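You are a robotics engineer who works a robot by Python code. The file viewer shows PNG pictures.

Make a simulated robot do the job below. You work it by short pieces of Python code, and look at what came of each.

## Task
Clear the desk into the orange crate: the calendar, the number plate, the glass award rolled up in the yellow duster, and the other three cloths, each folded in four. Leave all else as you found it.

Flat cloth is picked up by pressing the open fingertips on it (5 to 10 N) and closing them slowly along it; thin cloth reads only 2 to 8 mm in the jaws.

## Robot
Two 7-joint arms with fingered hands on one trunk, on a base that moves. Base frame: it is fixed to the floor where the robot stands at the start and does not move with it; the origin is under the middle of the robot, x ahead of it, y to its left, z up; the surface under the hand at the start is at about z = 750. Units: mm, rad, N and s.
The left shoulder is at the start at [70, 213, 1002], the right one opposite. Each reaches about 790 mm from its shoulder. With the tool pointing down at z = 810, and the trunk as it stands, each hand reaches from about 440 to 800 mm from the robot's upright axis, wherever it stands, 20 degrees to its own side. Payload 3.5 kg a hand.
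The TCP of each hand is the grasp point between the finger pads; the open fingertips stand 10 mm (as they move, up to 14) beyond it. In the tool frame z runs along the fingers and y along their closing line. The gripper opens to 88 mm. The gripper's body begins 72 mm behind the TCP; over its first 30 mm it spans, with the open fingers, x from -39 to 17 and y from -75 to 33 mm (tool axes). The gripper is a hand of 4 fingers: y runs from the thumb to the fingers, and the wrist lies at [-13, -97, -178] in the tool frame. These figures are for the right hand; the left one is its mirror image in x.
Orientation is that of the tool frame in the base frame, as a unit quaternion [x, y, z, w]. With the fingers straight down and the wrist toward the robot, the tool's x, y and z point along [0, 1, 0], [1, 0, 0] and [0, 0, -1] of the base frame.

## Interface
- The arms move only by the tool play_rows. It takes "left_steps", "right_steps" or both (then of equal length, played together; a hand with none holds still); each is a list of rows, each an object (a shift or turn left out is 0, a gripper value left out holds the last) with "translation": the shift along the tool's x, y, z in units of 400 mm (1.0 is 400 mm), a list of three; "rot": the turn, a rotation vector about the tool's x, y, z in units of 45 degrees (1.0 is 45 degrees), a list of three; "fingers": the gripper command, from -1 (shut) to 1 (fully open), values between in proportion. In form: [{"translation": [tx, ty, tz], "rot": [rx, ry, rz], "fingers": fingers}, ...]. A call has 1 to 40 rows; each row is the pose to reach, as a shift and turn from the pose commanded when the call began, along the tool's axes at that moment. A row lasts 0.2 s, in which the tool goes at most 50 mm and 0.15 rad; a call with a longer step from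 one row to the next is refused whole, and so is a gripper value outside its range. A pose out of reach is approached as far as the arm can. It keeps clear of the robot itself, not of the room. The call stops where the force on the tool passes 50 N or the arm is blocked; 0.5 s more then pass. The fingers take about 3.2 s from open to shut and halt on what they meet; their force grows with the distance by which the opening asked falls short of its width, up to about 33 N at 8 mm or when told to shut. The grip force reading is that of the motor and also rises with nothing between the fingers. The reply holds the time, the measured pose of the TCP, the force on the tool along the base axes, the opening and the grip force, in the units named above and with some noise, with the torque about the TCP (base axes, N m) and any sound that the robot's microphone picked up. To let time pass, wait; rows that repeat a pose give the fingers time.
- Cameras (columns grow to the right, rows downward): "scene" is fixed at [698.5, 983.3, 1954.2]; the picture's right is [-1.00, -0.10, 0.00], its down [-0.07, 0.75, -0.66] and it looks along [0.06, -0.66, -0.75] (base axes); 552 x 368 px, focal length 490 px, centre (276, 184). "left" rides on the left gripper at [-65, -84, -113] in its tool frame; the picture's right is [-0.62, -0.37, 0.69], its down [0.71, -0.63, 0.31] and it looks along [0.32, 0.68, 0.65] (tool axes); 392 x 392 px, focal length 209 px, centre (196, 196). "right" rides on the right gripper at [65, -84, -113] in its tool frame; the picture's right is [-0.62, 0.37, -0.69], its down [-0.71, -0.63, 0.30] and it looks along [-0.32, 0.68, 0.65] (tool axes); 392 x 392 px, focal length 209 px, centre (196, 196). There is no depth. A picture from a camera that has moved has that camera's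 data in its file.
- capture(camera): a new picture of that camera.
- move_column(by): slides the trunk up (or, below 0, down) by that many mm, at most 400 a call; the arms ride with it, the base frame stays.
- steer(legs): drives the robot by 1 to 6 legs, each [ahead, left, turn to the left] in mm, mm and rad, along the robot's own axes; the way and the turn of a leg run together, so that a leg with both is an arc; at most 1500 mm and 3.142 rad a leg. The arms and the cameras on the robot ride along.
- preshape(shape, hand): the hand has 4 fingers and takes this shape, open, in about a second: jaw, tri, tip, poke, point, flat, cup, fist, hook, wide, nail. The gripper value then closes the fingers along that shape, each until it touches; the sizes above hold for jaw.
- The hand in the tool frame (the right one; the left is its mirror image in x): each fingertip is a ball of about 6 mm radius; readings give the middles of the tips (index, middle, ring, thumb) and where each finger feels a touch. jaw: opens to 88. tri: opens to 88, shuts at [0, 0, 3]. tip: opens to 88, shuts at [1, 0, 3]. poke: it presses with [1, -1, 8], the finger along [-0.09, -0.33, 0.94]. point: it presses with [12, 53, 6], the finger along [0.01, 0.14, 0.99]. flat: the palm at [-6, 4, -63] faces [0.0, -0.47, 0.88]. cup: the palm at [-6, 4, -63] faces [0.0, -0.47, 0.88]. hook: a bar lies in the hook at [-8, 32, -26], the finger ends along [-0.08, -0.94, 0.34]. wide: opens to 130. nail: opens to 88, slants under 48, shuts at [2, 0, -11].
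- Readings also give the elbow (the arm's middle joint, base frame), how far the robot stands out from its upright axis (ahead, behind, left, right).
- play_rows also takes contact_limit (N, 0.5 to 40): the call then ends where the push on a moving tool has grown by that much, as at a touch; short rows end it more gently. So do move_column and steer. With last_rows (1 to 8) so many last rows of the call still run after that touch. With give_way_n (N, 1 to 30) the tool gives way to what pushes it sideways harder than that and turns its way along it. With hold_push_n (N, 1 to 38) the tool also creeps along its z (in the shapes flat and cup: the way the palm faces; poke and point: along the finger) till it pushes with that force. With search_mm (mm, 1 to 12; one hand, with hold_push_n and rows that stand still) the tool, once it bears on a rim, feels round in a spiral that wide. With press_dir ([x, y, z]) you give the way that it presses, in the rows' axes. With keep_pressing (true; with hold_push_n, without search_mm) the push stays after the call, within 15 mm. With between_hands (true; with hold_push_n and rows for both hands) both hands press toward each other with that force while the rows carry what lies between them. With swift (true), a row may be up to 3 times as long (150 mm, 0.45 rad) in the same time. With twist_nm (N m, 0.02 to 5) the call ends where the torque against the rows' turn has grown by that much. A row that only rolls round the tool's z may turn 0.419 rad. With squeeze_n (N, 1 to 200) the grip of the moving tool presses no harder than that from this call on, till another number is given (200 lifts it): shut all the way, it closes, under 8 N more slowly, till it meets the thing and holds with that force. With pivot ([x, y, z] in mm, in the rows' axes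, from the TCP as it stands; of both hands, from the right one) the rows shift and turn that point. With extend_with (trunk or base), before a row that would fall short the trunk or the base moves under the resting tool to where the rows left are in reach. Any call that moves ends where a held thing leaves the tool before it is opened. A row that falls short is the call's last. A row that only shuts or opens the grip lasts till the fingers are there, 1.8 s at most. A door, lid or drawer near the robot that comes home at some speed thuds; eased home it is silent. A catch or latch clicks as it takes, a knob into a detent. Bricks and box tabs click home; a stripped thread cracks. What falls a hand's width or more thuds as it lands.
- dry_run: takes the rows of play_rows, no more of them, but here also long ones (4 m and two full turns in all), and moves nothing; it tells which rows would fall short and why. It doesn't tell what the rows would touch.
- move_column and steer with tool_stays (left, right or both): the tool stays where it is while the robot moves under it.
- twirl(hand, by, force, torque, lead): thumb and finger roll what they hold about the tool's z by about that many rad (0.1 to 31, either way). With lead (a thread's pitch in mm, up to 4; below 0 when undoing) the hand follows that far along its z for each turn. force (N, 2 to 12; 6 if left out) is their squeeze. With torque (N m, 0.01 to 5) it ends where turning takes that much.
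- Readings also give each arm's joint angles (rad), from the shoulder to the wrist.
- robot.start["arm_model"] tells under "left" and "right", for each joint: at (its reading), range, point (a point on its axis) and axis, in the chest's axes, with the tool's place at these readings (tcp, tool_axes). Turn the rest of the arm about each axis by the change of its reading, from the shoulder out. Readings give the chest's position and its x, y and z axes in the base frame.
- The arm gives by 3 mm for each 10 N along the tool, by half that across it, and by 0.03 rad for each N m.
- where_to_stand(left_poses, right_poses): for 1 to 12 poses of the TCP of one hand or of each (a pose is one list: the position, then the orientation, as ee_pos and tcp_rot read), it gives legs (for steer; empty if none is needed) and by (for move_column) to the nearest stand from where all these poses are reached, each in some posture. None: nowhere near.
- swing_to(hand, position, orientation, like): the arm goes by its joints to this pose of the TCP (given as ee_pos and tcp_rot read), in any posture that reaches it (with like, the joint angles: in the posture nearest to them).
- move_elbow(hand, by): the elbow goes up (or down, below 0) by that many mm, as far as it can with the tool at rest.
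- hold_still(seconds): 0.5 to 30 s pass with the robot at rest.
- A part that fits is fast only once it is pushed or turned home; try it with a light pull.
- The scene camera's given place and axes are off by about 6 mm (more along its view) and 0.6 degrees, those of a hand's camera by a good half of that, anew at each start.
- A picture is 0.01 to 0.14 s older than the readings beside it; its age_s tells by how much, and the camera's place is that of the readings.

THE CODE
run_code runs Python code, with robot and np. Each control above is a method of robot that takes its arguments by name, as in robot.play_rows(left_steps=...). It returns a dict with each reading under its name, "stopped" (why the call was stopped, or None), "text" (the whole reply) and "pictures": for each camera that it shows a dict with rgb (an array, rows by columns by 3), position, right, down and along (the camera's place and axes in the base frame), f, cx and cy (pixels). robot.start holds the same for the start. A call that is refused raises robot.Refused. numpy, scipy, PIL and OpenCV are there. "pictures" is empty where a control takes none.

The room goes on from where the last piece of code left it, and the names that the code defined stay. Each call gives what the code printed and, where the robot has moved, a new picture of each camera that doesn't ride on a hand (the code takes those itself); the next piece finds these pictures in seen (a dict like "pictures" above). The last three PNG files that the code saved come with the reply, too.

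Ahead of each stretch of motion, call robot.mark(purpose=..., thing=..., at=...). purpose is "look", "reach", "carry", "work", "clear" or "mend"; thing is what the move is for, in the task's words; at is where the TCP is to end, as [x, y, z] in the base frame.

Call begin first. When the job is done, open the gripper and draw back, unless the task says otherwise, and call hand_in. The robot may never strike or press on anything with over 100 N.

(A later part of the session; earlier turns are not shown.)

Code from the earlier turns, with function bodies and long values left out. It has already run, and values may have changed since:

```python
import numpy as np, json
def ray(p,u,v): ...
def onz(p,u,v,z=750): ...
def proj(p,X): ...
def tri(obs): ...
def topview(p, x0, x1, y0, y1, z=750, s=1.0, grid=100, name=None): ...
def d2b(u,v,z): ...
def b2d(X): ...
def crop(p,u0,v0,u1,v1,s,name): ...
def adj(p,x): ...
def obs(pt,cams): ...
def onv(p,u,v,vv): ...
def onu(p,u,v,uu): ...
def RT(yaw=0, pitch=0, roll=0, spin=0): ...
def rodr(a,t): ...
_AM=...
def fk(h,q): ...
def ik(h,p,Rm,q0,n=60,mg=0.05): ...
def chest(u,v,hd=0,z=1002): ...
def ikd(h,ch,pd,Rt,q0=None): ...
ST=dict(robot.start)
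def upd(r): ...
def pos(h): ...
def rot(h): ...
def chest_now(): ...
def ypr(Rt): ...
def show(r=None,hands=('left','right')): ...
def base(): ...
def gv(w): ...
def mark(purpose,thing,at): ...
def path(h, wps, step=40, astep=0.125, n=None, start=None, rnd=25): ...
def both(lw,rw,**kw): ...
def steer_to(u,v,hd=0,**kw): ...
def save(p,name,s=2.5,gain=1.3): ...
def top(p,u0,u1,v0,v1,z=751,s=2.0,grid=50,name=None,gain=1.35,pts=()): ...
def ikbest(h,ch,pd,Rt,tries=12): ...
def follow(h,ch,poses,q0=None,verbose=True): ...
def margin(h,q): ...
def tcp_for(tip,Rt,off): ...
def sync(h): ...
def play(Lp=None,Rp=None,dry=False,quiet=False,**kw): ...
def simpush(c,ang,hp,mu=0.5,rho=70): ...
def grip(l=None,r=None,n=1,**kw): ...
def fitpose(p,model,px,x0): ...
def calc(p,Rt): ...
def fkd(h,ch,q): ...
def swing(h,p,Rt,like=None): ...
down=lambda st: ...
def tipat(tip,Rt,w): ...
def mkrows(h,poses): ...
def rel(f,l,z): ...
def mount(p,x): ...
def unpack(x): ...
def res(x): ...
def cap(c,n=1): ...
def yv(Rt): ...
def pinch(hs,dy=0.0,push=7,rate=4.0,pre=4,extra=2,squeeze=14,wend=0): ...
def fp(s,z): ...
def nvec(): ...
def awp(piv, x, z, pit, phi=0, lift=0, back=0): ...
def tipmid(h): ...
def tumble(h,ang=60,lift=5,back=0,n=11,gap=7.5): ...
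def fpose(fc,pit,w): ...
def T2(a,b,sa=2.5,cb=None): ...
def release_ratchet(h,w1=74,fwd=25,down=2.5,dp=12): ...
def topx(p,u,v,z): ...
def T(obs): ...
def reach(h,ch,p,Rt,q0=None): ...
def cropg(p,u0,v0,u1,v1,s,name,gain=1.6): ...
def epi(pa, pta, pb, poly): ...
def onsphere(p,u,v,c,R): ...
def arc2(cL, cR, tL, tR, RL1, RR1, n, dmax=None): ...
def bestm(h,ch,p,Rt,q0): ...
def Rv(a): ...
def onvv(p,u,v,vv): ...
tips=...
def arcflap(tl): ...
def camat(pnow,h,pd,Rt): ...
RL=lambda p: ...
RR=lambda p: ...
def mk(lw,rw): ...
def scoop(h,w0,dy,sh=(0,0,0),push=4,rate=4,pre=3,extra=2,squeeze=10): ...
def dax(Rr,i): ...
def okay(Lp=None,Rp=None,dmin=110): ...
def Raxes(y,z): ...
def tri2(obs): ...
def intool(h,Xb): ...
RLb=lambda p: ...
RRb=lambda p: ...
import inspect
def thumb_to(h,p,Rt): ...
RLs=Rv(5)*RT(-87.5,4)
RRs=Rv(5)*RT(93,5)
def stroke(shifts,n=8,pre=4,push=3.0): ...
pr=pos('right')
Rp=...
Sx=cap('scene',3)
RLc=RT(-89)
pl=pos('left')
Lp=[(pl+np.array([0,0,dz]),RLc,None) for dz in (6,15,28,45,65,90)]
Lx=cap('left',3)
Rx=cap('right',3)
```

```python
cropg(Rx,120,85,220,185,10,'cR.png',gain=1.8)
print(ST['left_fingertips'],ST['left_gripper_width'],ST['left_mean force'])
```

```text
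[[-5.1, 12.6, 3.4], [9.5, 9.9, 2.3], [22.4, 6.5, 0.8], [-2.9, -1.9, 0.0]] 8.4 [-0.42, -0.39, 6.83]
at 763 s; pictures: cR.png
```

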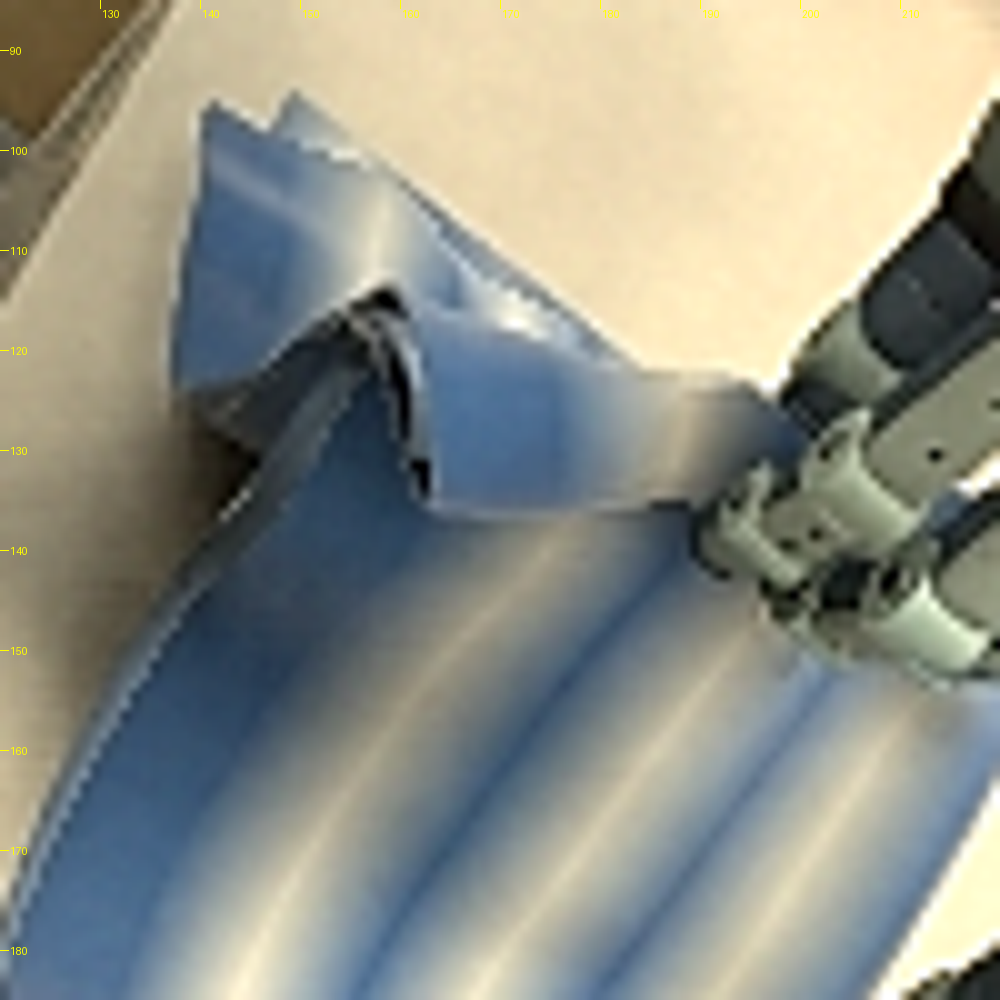

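```python
mark('carry','blue striped cloth',(620,835,985))
pl=pos('left')
Lp=path('left',[((566,579,930),RLc,None),((570,582,985),RT(-90),None)],step=25,rnd=20)
if okay(Lp,None,dmin=150):
    r=play(Lp,None)
Lx=cap('left',3);Rx=cap('right',3)
save(Rx,'R.png');save(Lx,'L.png')
```

```text
TCP spacing 192..208
dry 8 every row is in reach
stopped: None | t 764.9 | ["left joints allow a turn about the tool's z of: [2.094, -2.443]"]
left pos [569.9 580.8 985. ] ypr [-89.8  -0.4   0.2] F [-0.4  0.  -0.2] w 5.3 g 14.3 q [2.52, 0.47, 0.73, 1.94, 0.17, -0.65, -1.32] elb [ 394.9  873.8 1283.9]
at 765 s; pictures: scene, R.png, L.png
```

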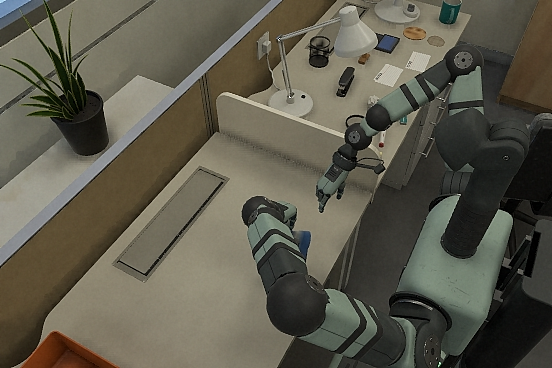

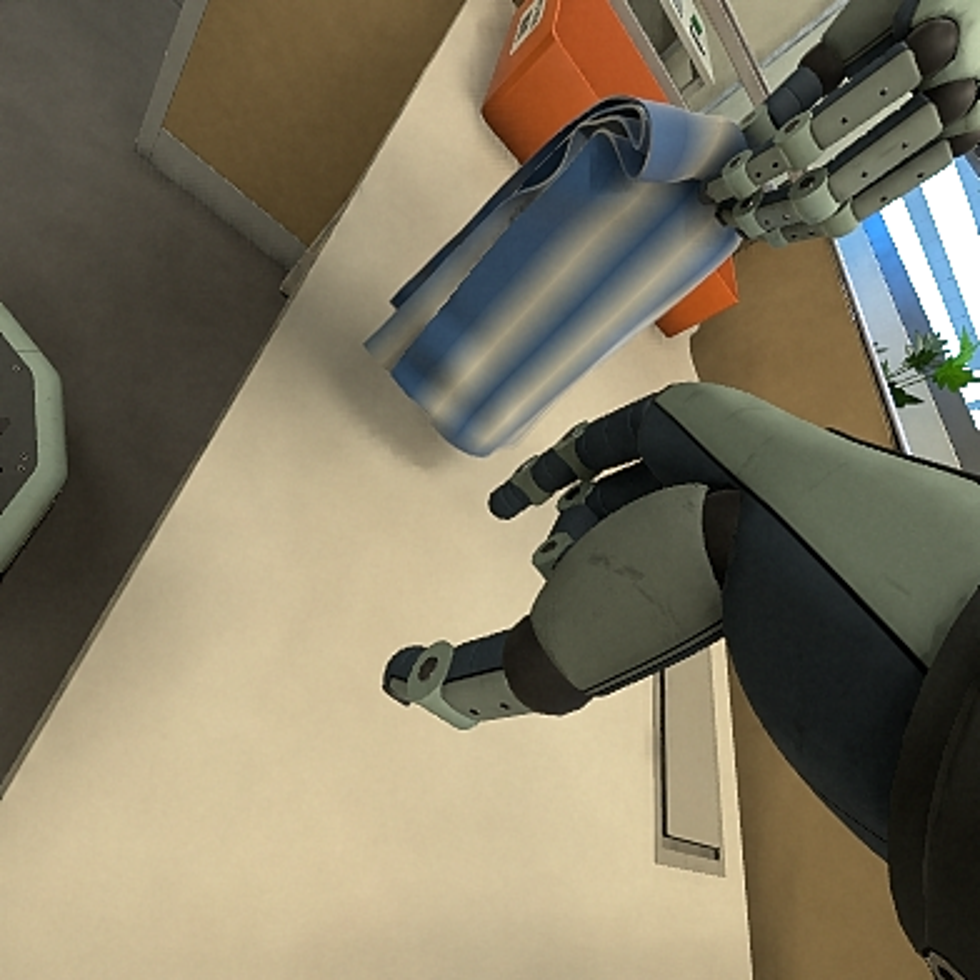

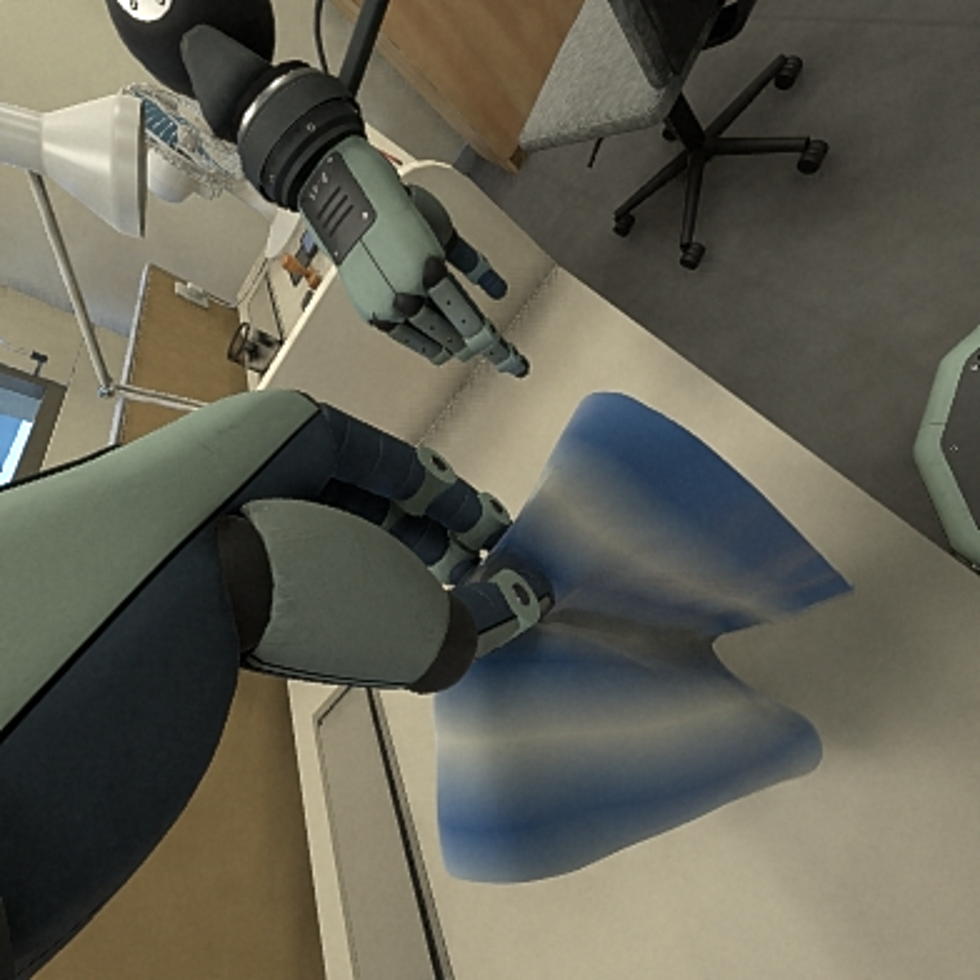

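```python
for z in (790,):
    for px in ((855,590),(715,640),(822,750),(790,712)): print(px,b2d(onz(Lx,px[0]/2.5,px[1]/2.5,z)).round(0))
    for px in ((363,345),(390,372),(390,300),(480,457)): print('R',px,b2d(onz(Rx,px[0]/2.5,px[1]/2.5,z)).round(0))
T([(Lx,855/2.5,590/2.5),(Rx,390/2.5,300/2.5)])
ch=chest(200,800,0,1075);q=None
for p,pt in (((649,940,955),0),((649,1020,925),5),((649,1100,885),0),((649,1185,845),-10),((649,1215,800),-15),((649,1240,805),-15)):
    q=reach('left',ch,p,RT(-90,pt),q)
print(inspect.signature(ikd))
```

```text
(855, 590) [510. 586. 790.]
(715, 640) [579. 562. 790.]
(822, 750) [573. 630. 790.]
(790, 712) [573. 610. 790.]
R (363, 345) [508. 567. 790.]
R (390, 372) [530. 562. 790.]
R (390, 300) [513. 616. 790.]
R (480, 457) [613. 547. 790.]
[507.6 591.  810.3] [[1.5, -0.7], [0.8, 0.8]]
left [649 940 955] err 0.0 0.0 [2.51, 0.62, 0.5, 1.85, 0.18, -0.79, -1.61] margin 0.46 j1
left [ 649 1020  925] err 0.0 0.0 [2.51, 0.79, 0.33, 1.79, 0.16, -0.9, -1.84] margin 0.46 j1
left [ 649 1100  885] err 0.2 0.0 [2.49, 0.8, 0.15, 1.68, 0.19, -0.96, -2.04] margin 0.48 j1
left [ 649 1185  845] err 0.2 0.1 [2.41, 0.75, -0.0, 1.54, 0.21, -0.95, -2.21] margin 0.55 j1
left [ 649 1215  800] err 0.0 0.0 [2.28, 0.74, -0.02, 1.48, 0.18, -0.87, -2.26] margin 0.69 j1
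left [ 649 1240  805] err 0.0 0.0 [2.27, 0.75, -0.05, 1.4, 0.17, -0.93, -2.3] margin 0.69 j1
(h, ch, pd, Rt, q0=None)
at 765 s; pictures: none, as the robot has not moved
```

```python
print(np.round(_AM['left']['rg'],2).tolist())
for bu,bv,hd in ((200,800,0),(200,760,20),(220,700,30)):
    print('--',bu,bv,hd)
    ch=chest(bu,bv,hd,1075);q=None
    for p,yw,pt in (((620,800,985),-60,0),((640,850,985),-20,0),((650,900,975),20,0),((655,950,955),55,0),((655,1020,925),70,0),((655,1100,885),90,0),((655,1185,845),90,0),((655,1215,800),90,0),((655,1215,800),90,-12),((655,1240,805),90,15)):
        q=reach('left',ch,p,RT(yw,pt),q)
```

```text
[[-1.15, 2.97], [-0.4, 2.57], [-2.57, 2.57], [0.03, 2.51], [-1.47, 1.47], [-2.01, 2.01], [-3.0, 3.0]]
-- 200 800 0
left [620 800 985] err 0.0 0.0 [2.57, 0.38, 0.83, 2.07, 0.32, -0.26, -0.78] margin 0.40 j1
left [640 850 985] err 0.1 0.0 [2.69, 0.3, 0.82, 2.18, 0.62, -0.06, -0.11] margin 0.28 j1
left [650 900 975] err 0.2 0.1 [2.71, 0.1, 0.8, 2.14, 0.92, -0.17, 0.56] margin 0.26 j1
left [655 950 955] err 0.0 0.0 [2.6, -0.02, 0.72, 2.0, 1.11, -0.4, 0.98] margin 0.36 j5
left [ 655 1020  925] err 0.2 0.0 [2.52, 0.06, 0.58, 2.0, 1.14, -0.37, 1.1] margin 0.33 j5
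left [ 655 1100  885] err 0.0 0.0 [2.37, 0.16, 0.41, 1.88, 1.16, -0.39, 1.21] margin 0.30 j5
left [ 655 1185  845] err 0.3 0.1 [2.31, 0.32, 0.24, 1.84, 1.07, -0.2, 1.09] margin 0.40 j5
left [ 655 1215  800] err 0.0 0.0 [2.18, 0.37, 0.18, 1.77, 0.99, -0.1, 1.06] margin 0.47 j5
left [ 655 1215  800] err 0.1 0.0 [2.26, 0.52, 0.16, 1.75, 0.88, -0.19, 0.91] margin 0.58 j5
left [ 655 1240  805] err 0.0 0.0 [2.07, 0.23, 0.15, 1.73, 1.13, -0.04, 1.18] margin 0.33 j5
-- 200 760 20
left [620 800 985] err 0.0 0.0 [2.42, 0.12, 0.96, 1.79, 0.22, -0.43, -0.92] margin 0.52 j2
left [640 850 985] err 0.1 0.0 [2.53, 0.11, 0.96, 1.91, 0.52, -0.15, -0.33] margin 0.44 j1
left [650 900 975] err 0.1 0.1 [2.56, -0.06, 0.95, 1.87, 0.87, -0.16, 0.3] margin 0.34 j2
left [655 950 955] err 0.0 0.0 [2.48, -0.21, 0.87, 1.67, 1.13, -0.36, 0.7] margin 0.19 j2
left [ 655 1020  925] err 0.1 0.0 [2.37, -0.17, 0.74, 1.63, 1.17, -0.36, 0.81] margin 0.24 j2
left [ 655 1100  885] err 0.0 0.0 [2.19, -0.13, 0.58, 1.43, 1.23, -0.43, 0.9] margin 0.24 j5
left [ 655 1185  845] err 0.3 0.1 [2.09, 0.01, 0.44, 1.37, 1.1, -0.31, 0.8] margin 0.36 j5
left [ 655 1215  800] err 0.0 0.0 [1.97, 0.04, 0.38, 1.29, 1.03, -0.25, 0.79] margin 0.43 j5
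left [ 655 1215  800] err 0.1 0.0 [1.99, 0.16, 0.41, 1.25, 0.93, -0.37, 0.68] margin 0.53 j5
left [ 655 1240  805] err 0.0 0.0 [1.89, -0.08, 0.3, 1.24, 1.15, -0.14, 0.86] margin 0.31 j5
-- 220 700 30
left [620 800 985] err 0.0 0.0 [2.4, 0.11, 0.97, 1.76, 0.16, -0.52, -1.04] margin 0.51 j2
left [640 850 985] err 0.0 0.0 [2.49, 0.12, 0.97, 1.88, 0.44, -0.2, -0.5] margin 0.48 j1
left [650 900 975] err 0.1 0.0 [2.54, -0.04, 0.96, 1.85, 0.79, -0.13, 0.14] margin 0.37 j2
left [655 950 955] err 0.0 0.0 [2.46, -0.21, 0.89, 1.65, 1.07, -0.3, 0.57] margin 0.19 j2
left [ 655 1020  925] err 0.1 0.0 [2.34, -0.19, 0.75, 1.54, 1.12, -0.31, 0.65] margin 0.21 j2
left [ 655 1100  885] err 0.0 0.0 [2.14, -0.2, 0.57, 1.26, 1.19, -0.41, 0.72] margin 0.20 j2
left [ 655 1185  845] err 0.0 0.0 [1.99, -0.1, 0.43, 1.12, 1.06, -0.35, 0.6] margin 0.30 j2
left [ 655 1215  800] err 0.1 0.0 [1.86, -0.08, 0.36, 1.0, 0.99, -0.32, 0.58] margin 0.32 j2
left [ 655 1215  800] err 0.3 0.1 [1.85, 0.0, 0.38, 0.9, 0.91, -0.51, 0.47] margin 0.41 j2
left [ 655 1240  805] err 0.1 0.0 [1.79, -0.17, 0.28, 0.96, 1.09, -0.16, 0.64] margin 0.23 j2
at 765 s; pictures: none, as the robot has not moved
```

```python
mark('carry','blue striped cloth',(652,935,962))
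steer_to(200,800,0)
pl=pos('left')
n=21;Lp=[]
for i in range(1,n+1):
    t=i/n;s=t*t*(3-2*t)*0.35+0.65*t
    Lp.append((np.array([pl[0]+(652-pl[0])*t,pl[1]+(935-pl[1])*t**1.3,pl[2]+(962-pl[2])*t**2]),RT(-90+150*s),None))
if okay(Lp,None,dmin=150):
    r=play(Lp,None)
Lx=cap('left',3);Rx=cap('right',3);Sx=cap('scene',3)
save(Rx,'R.png');save(Lx,'L.png');save(Sx,'S.png')
```

```text
stopped: None | t 767.3 | []
left pos [619.7 828.9 984.5] ypr [-89.8  -0.4   0.2] F [-0.1  0.1 -0.2] w 5.3 g 13.6 q [2.52, 0.47, 0.73, 1.94, 0.17, -0.65, -1.32] elb [ 444.4 1120.6 1284. ]
right pos [573.5 640.4 914.6] ypr [71.1  0.  -0.1] F [0.1 0.5 0.5] w 55.9 g 0.1 q [2.74, 0.77, 0.3, 2.33, 0.2, -0.32, -1.4] elb [ 377.6  379.6 1265.8]
chest [ 201.2  791.8 1075.8] hd -0.1 [492.9, 650.4, -0.4] [-639.0, 201.0]
TCP spacing 209..309
dry 21 every row is in reach
stopped: None | t 772.0 | ["left joints allow a turn about the tool's z of: [4.712, -0.698]"]
left pos [651.7 933.4 961.9] ypr [60.  -0.2 -0.1] F [-0.3 -0.1 -0.2] w 4.9 g 14.2 q [2.64, -0.07, 0.72, 1.97, 1.11, -0.49, 1.05] elb [ 430.3  964.8 1320.9]
at 772 s; pictures: scene, R.png, L.png, S.png
```

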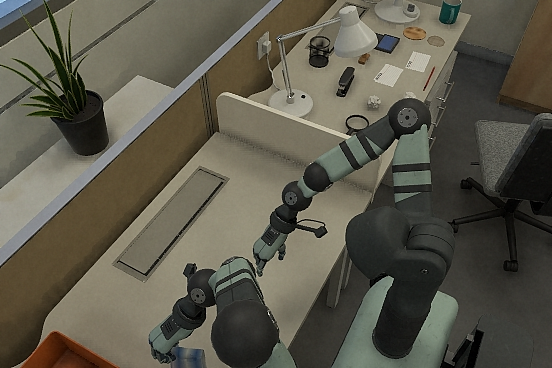

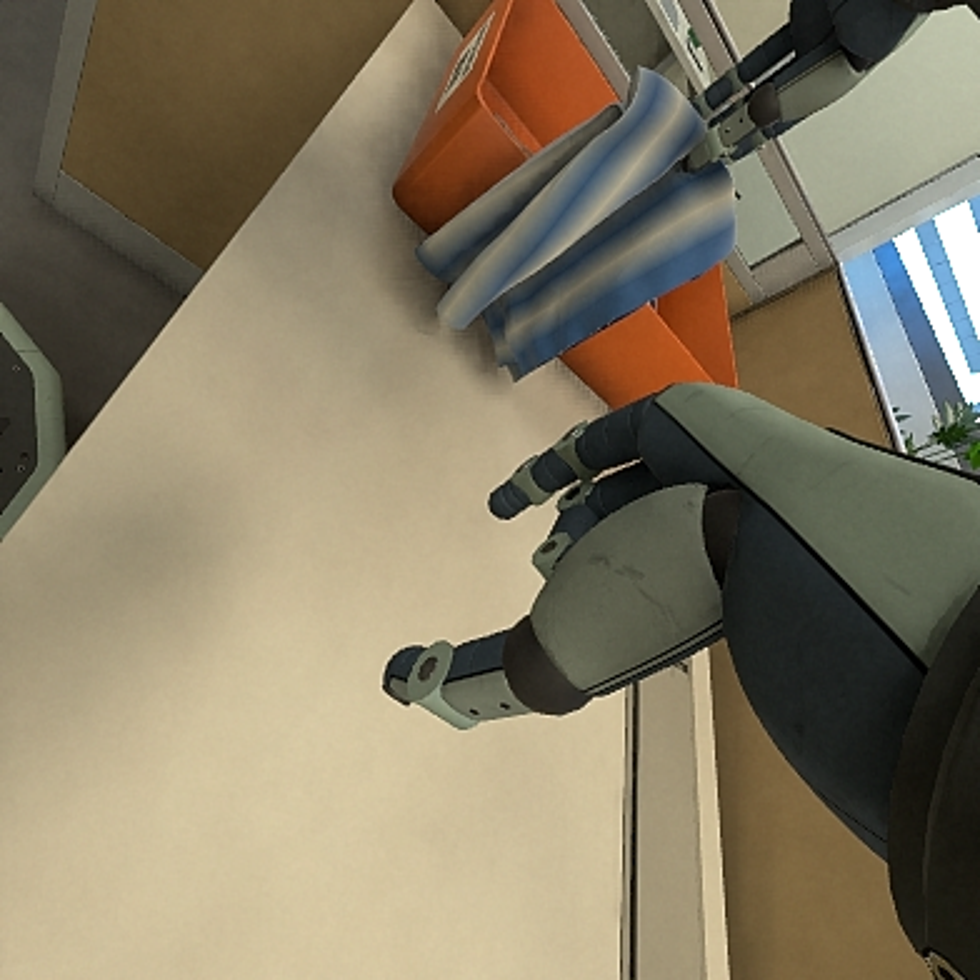

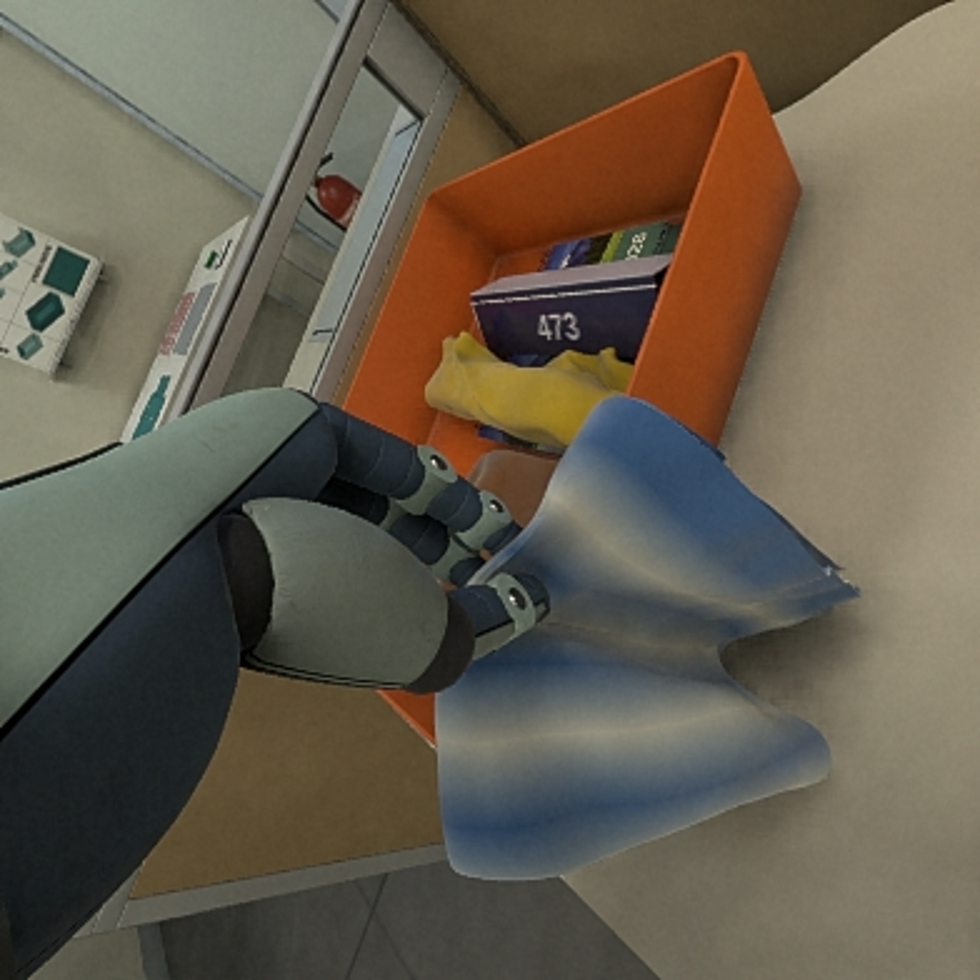

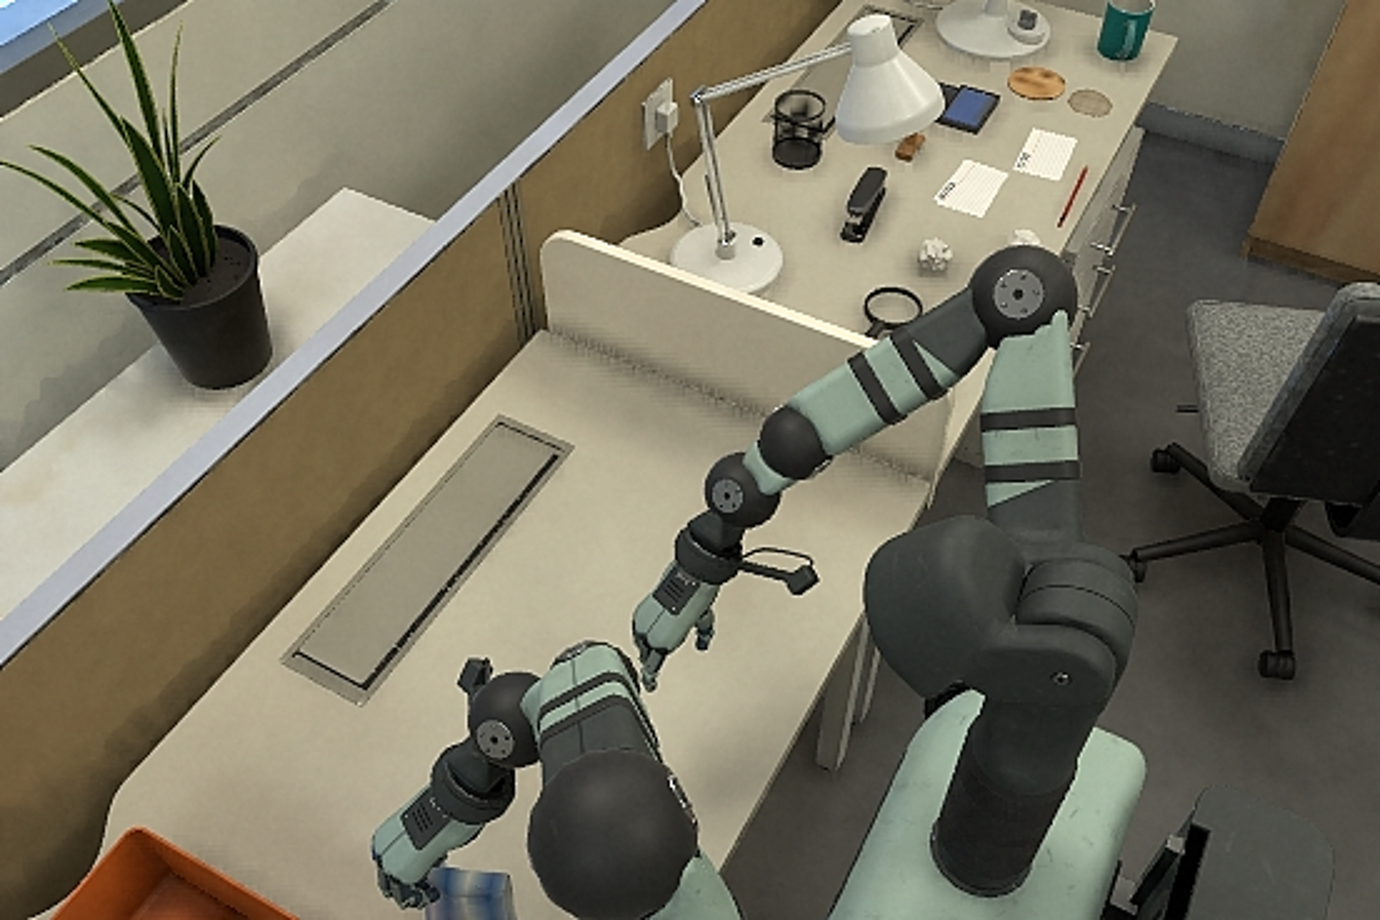

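```python
mark('carry','blue striped cloth',(656,1105,886))
wp=[(652,955,958,64),(653,978,952,69),(654,1000,944,74),(655,1022,933,79),(655,1044,919,84),(656,1066,904,88),(656,1087,893,90),(656,1105,886,90)]
Lp=[(np.array(w[:3],float),RT(w[3]),None) for w in wp]
if okay(Lp,None,dmin=150):
    r=play(Lp,None)
Lx=cap('left',3);Rx=cap('right',3)
save(Lx,'L.png');cropg(Rx,130,0,320,170,5.5,'cR.png')
```

```text
TCP spacing 329..474
dry 8 every row is in reach
stopped: None | t 774.3 | ["left joints allow a turn about the tool's z of: [5.236, -2.094]"]
left pos [ 656.3 1106.3  886.2] ypr [90.   0.4 -0. ] F [-0.3 -0.7 -0.4] w 4.9 g 13.9 q [2.41, 0.16, 0.35, 1.91, 1.11, -0.38, 1.21] elb [ 485.6 1041.4 1274.9]
at 774 s; pictures: scene, L.png, cR.png
```

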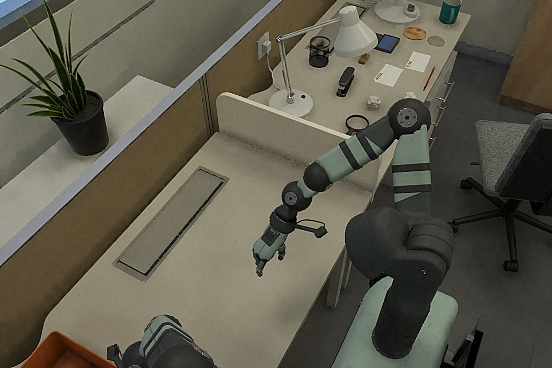

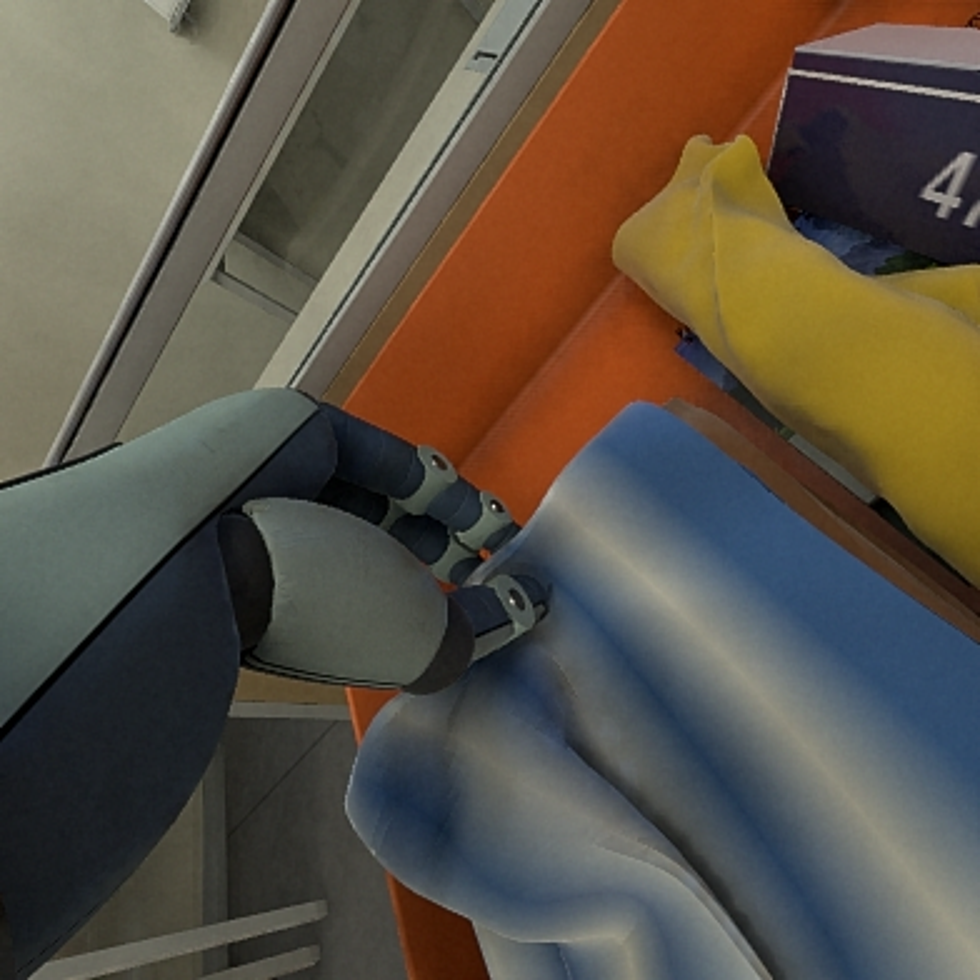

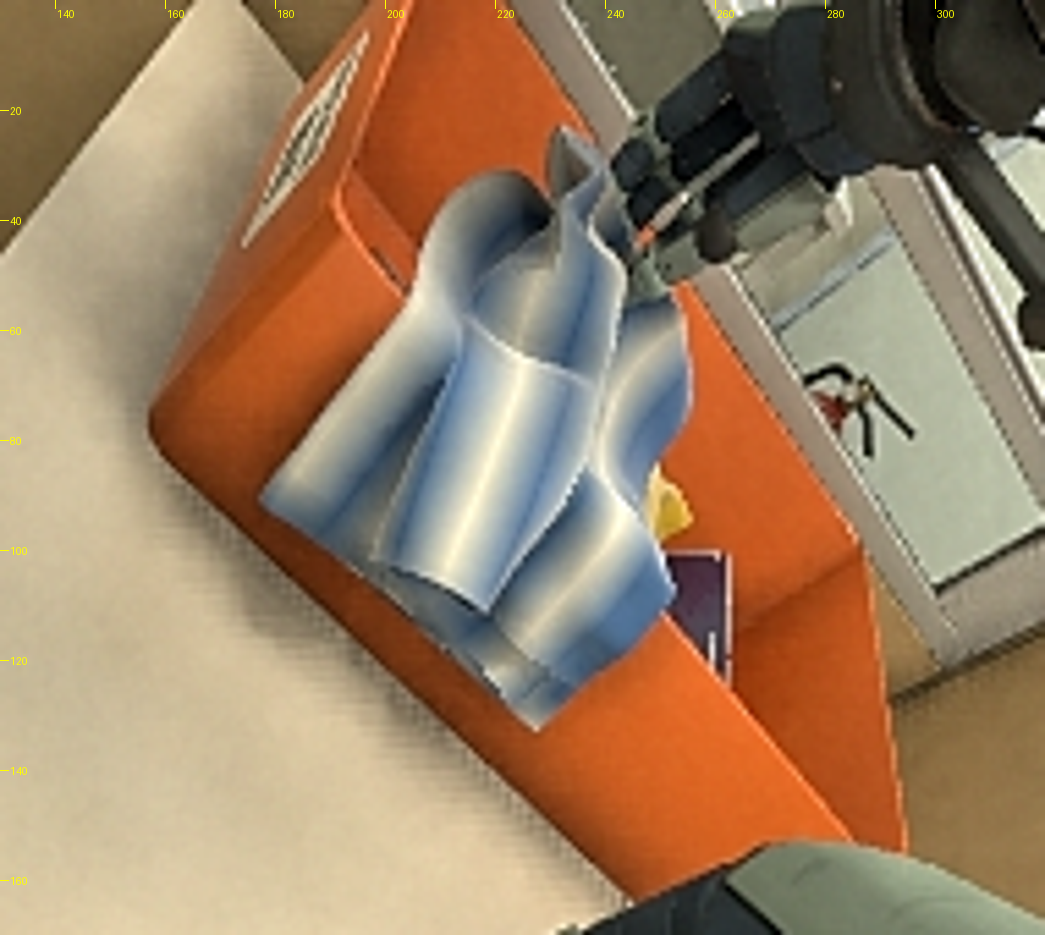

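```python
Rx=cap('right',10)
cropg(Rx,165,10,275,140,8,'cR.png',gain=1.4)
def onv(p,px,py,v):
    a=b2d(onz(p,px,py,700));b=b2d(onz(p,px,py,900));t=(v-a[1])/(b[1]-a[1]);return a+(b-a)*t
for n_,px in (('low foldedge bottom',(177,90)),('low open bottom',(227,132)),('up A',(199,102)),('up B',(219,110)),('up open bottom',(235,124)),('rim fold',(205,54)),('rim open',(252,108)),('upA rim',(214,58)),('upB rim',(238,70))):
    print(n_,onv(Rx,*px,990).round(0),onv(Rx,*px,975).round(0))
top(Lx,560,760,1000,1200,z=875,s=4,grid=20,name='tL.png')
```

```text
low foldedge bottom [582. 990. 782.] [579. 975. 790.]
low open bottom [731. 990. 796.] [722. 975. 805.]
up A [631. 990. 798.] [626. 975. 807.]
up B [673. 990. 819.] [666. 975. 827.]
up open bottom [724. 990. 825.] [715. 975. 832.]
rim fold [572. 990. 871.] [569. 975. 877.]
rim open [713. 990. 876.] [705. 975. 882.]
upA rim [588. 990. 879.] [584. 975. 884.]
upB rim [632. 990. 899.] [627. 975. 903.]
at 775 s; pictures: cR.png, tL.png
```

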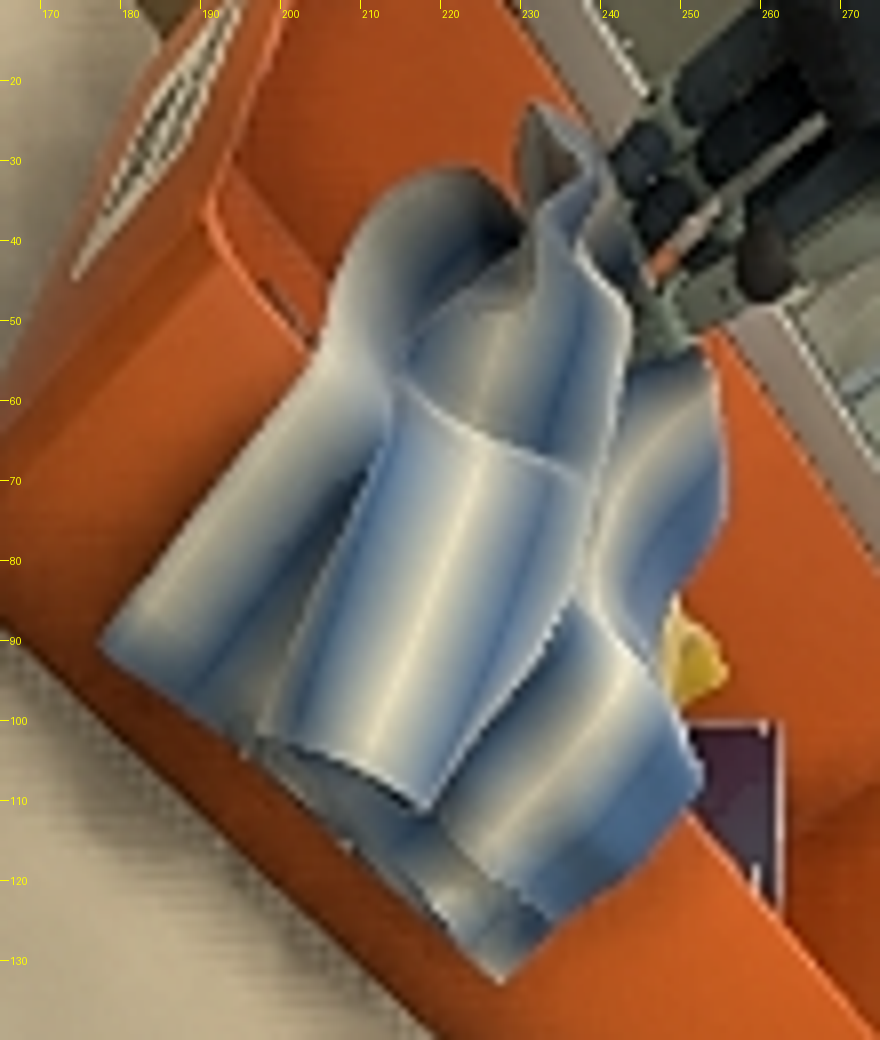

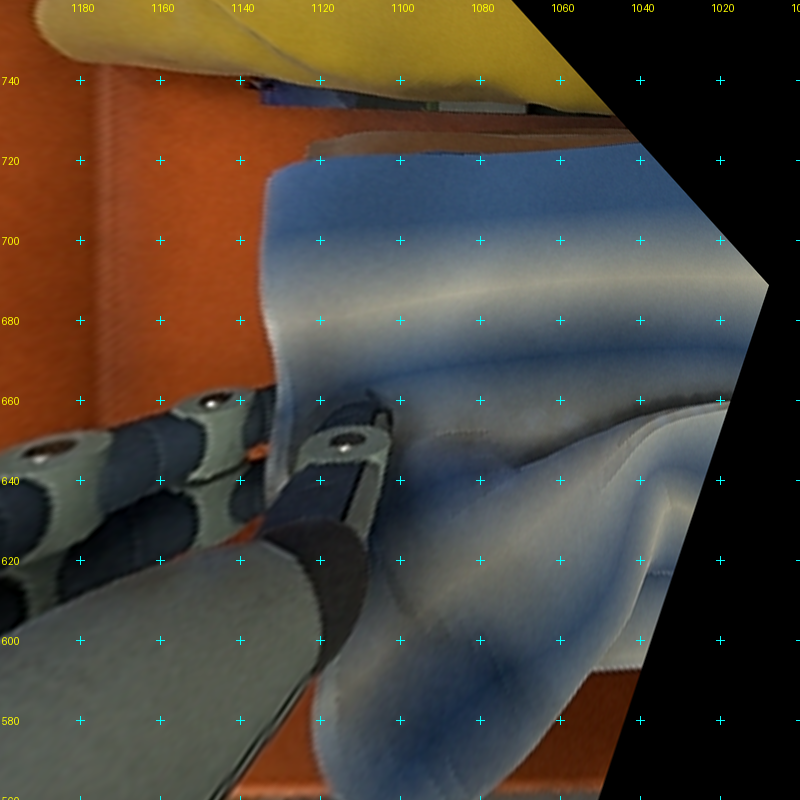

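```python
mark('carry','blue striped cloth',(654,1172,866))
wp=[(655.5,1124,881),(655,1142,876),(654.5,1158,871),(654,1172,866)]
Lp=[(np.array(w,float),RT(90),None) for w in wp]
if okay(Lp,None,dmin=150):
    r=play(Lp,None)
Lx=cap('left',3);Rx=cap('right',8)
save(Lx,'L.png');cropg(Rx,165,0,285,140,7,'cR.png',gain=1.4)
```

```text
TCP spacing 493..541
dry 4 every row is in reach
stopped: None | t 776.1 | ["left joints allow a turn about the tool's z of: [5.061, -2.443]"]
left pos [ 654.3 1172.4  865.7] ypr [89.9 -0.3  0.3] F [-0.3  0.1 -0.2] w 5.0 g 14.6 q [2.38, 0.29, 0.2, 1.88, 1.04, -0.26, 1.09] elb [ 485.  1081.5 1263. ]
at 776 s; pictures: scene, L.png, cR.png
```

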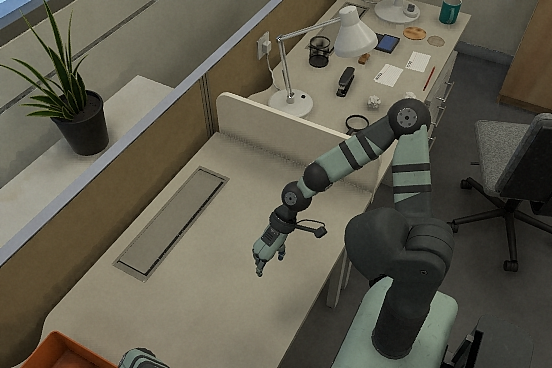

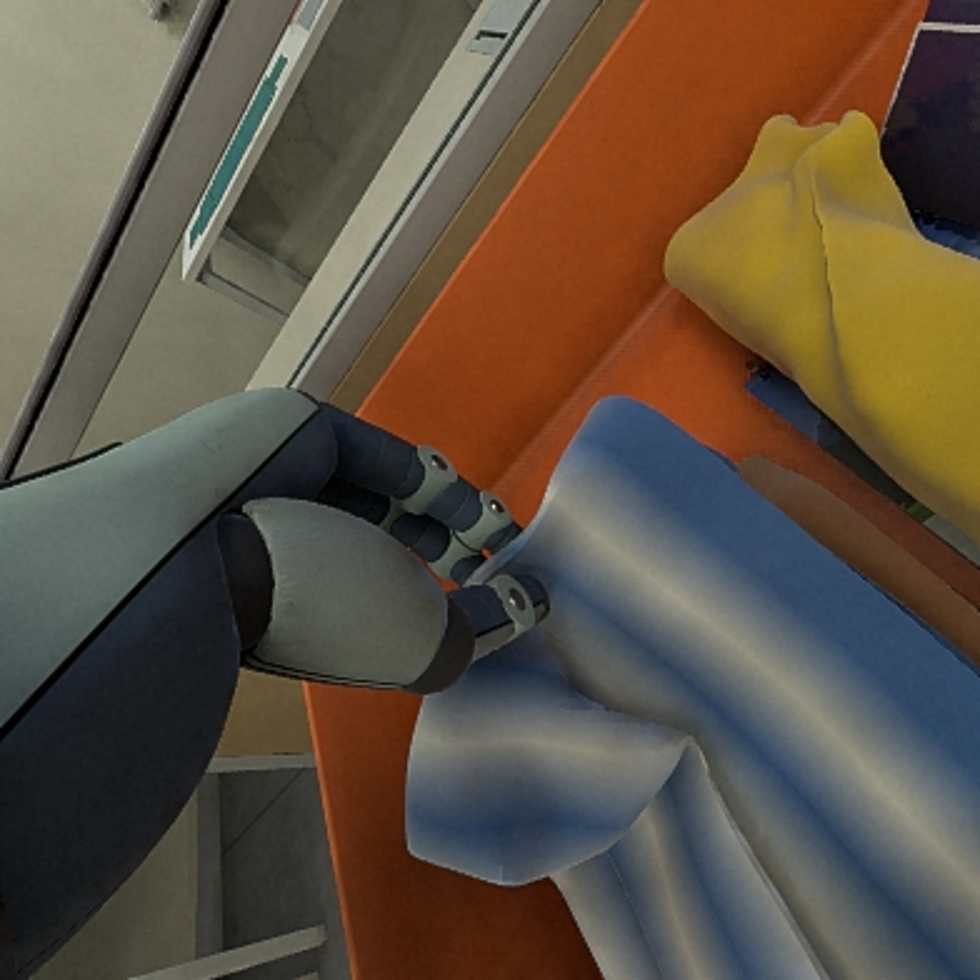

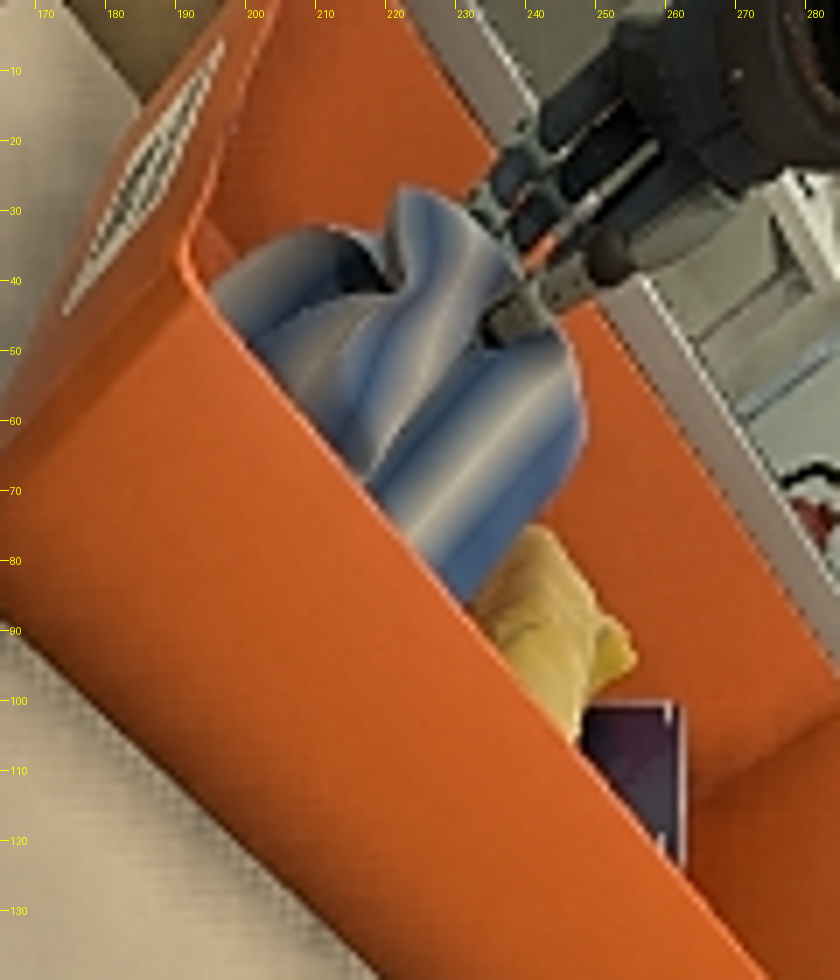

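```python
mark('carry','blue striped cloth',(654,1210,803))
wp=[((654,1186,850),-2),((654,1197,833),-4),((654,1205,817),-6),((654,1210,803),-7)]
Lp=[(np.array(w,float),RT(90,p),None) for w,p in wp]
if okay(Lp,None,dmin=150):
    r=play(Lp,None,contact_limit=4)
Lx=cap('left',3)
save(Lx,'L.png')
```

```text
TCP spacing 556..587
dry 4 every row is in reach
stopped: None | t 779.6 | ["left joints allow a turn about the tool's z of: [4.887, -2.967]"]
left pos [ 654.  1210.8  804. ] ypr [89.9 -6.7 -0.3] F [-0.3 -0.3  0. ] w 5.0 g 13.9 q [2.26, 0.46, 0.14, 1.79, 0.91, -0.13, 0.98] elb [ 491.8 1132.2 1225.2]
at 780 s; pictures: scene, L.png
```

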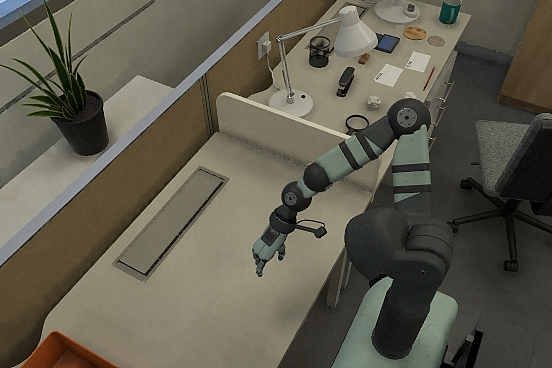

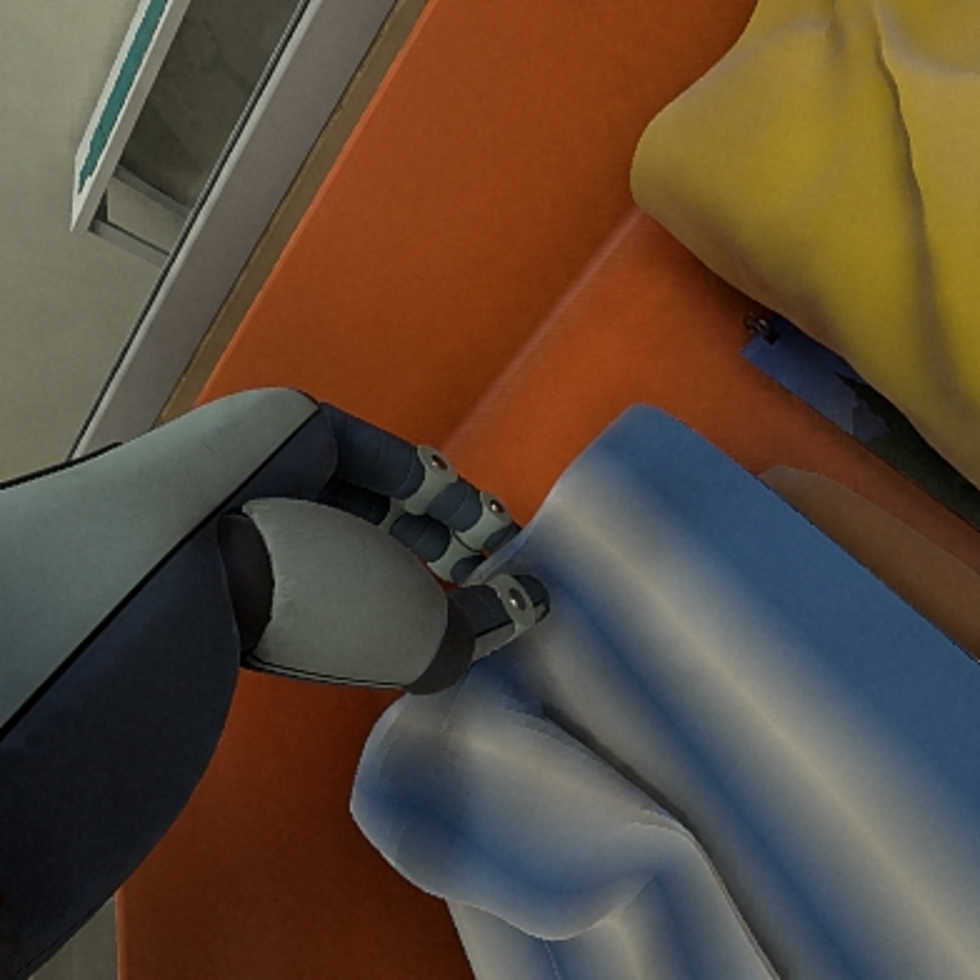

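```python
mark('clear','blue striped cloth',(650,1150,925))
Rr=RT(90,-7)
wp=[((654,1213,803),8),((654,1218,803),16),((654,1223,803),24),((654,1229,804),30),((654,1238,806),32),((654,1247,810),32),((654,1252,822),32),((654,1250,845),32),((653,1238,875),32),((652,1212,902),32),((651,1180,920),32),((650,1150,925),32)]
Lp=[(np.array(p,float),RT(90,-7 if i<8 else -7+1.75*(i-7)),gv(w)) for i,(p,w) in enumerate(wp)]
if okay(Lp,None,dmin=150):
    r=play(Lp,None)
Lx=cap('left',5)
save(Lx,'L.png');top(Lx,520,800,980,1330,z=795,s=3,grid=20,name='tL.png',gain=1.6)
```

```text
TCP spacing 516..624
dry 12 every row is in reach
stopped: None | t 782.5 | ["left joints allow a turn about the tool's z of: [5.236, -2.443]"]
left pos [ 650.3 1149.9  925.1] ypr [90.  -0.1  0.1] F [-0.1 -0.   0. ] w 30.4 g 0.1 q [2.54, 0.23, 0.24, 1.91, 1.1, -0.4, 1.05] elb [ 456.  1064.8 1298. ]
at 783 s; pictures: scene, L.png, tL.png
```

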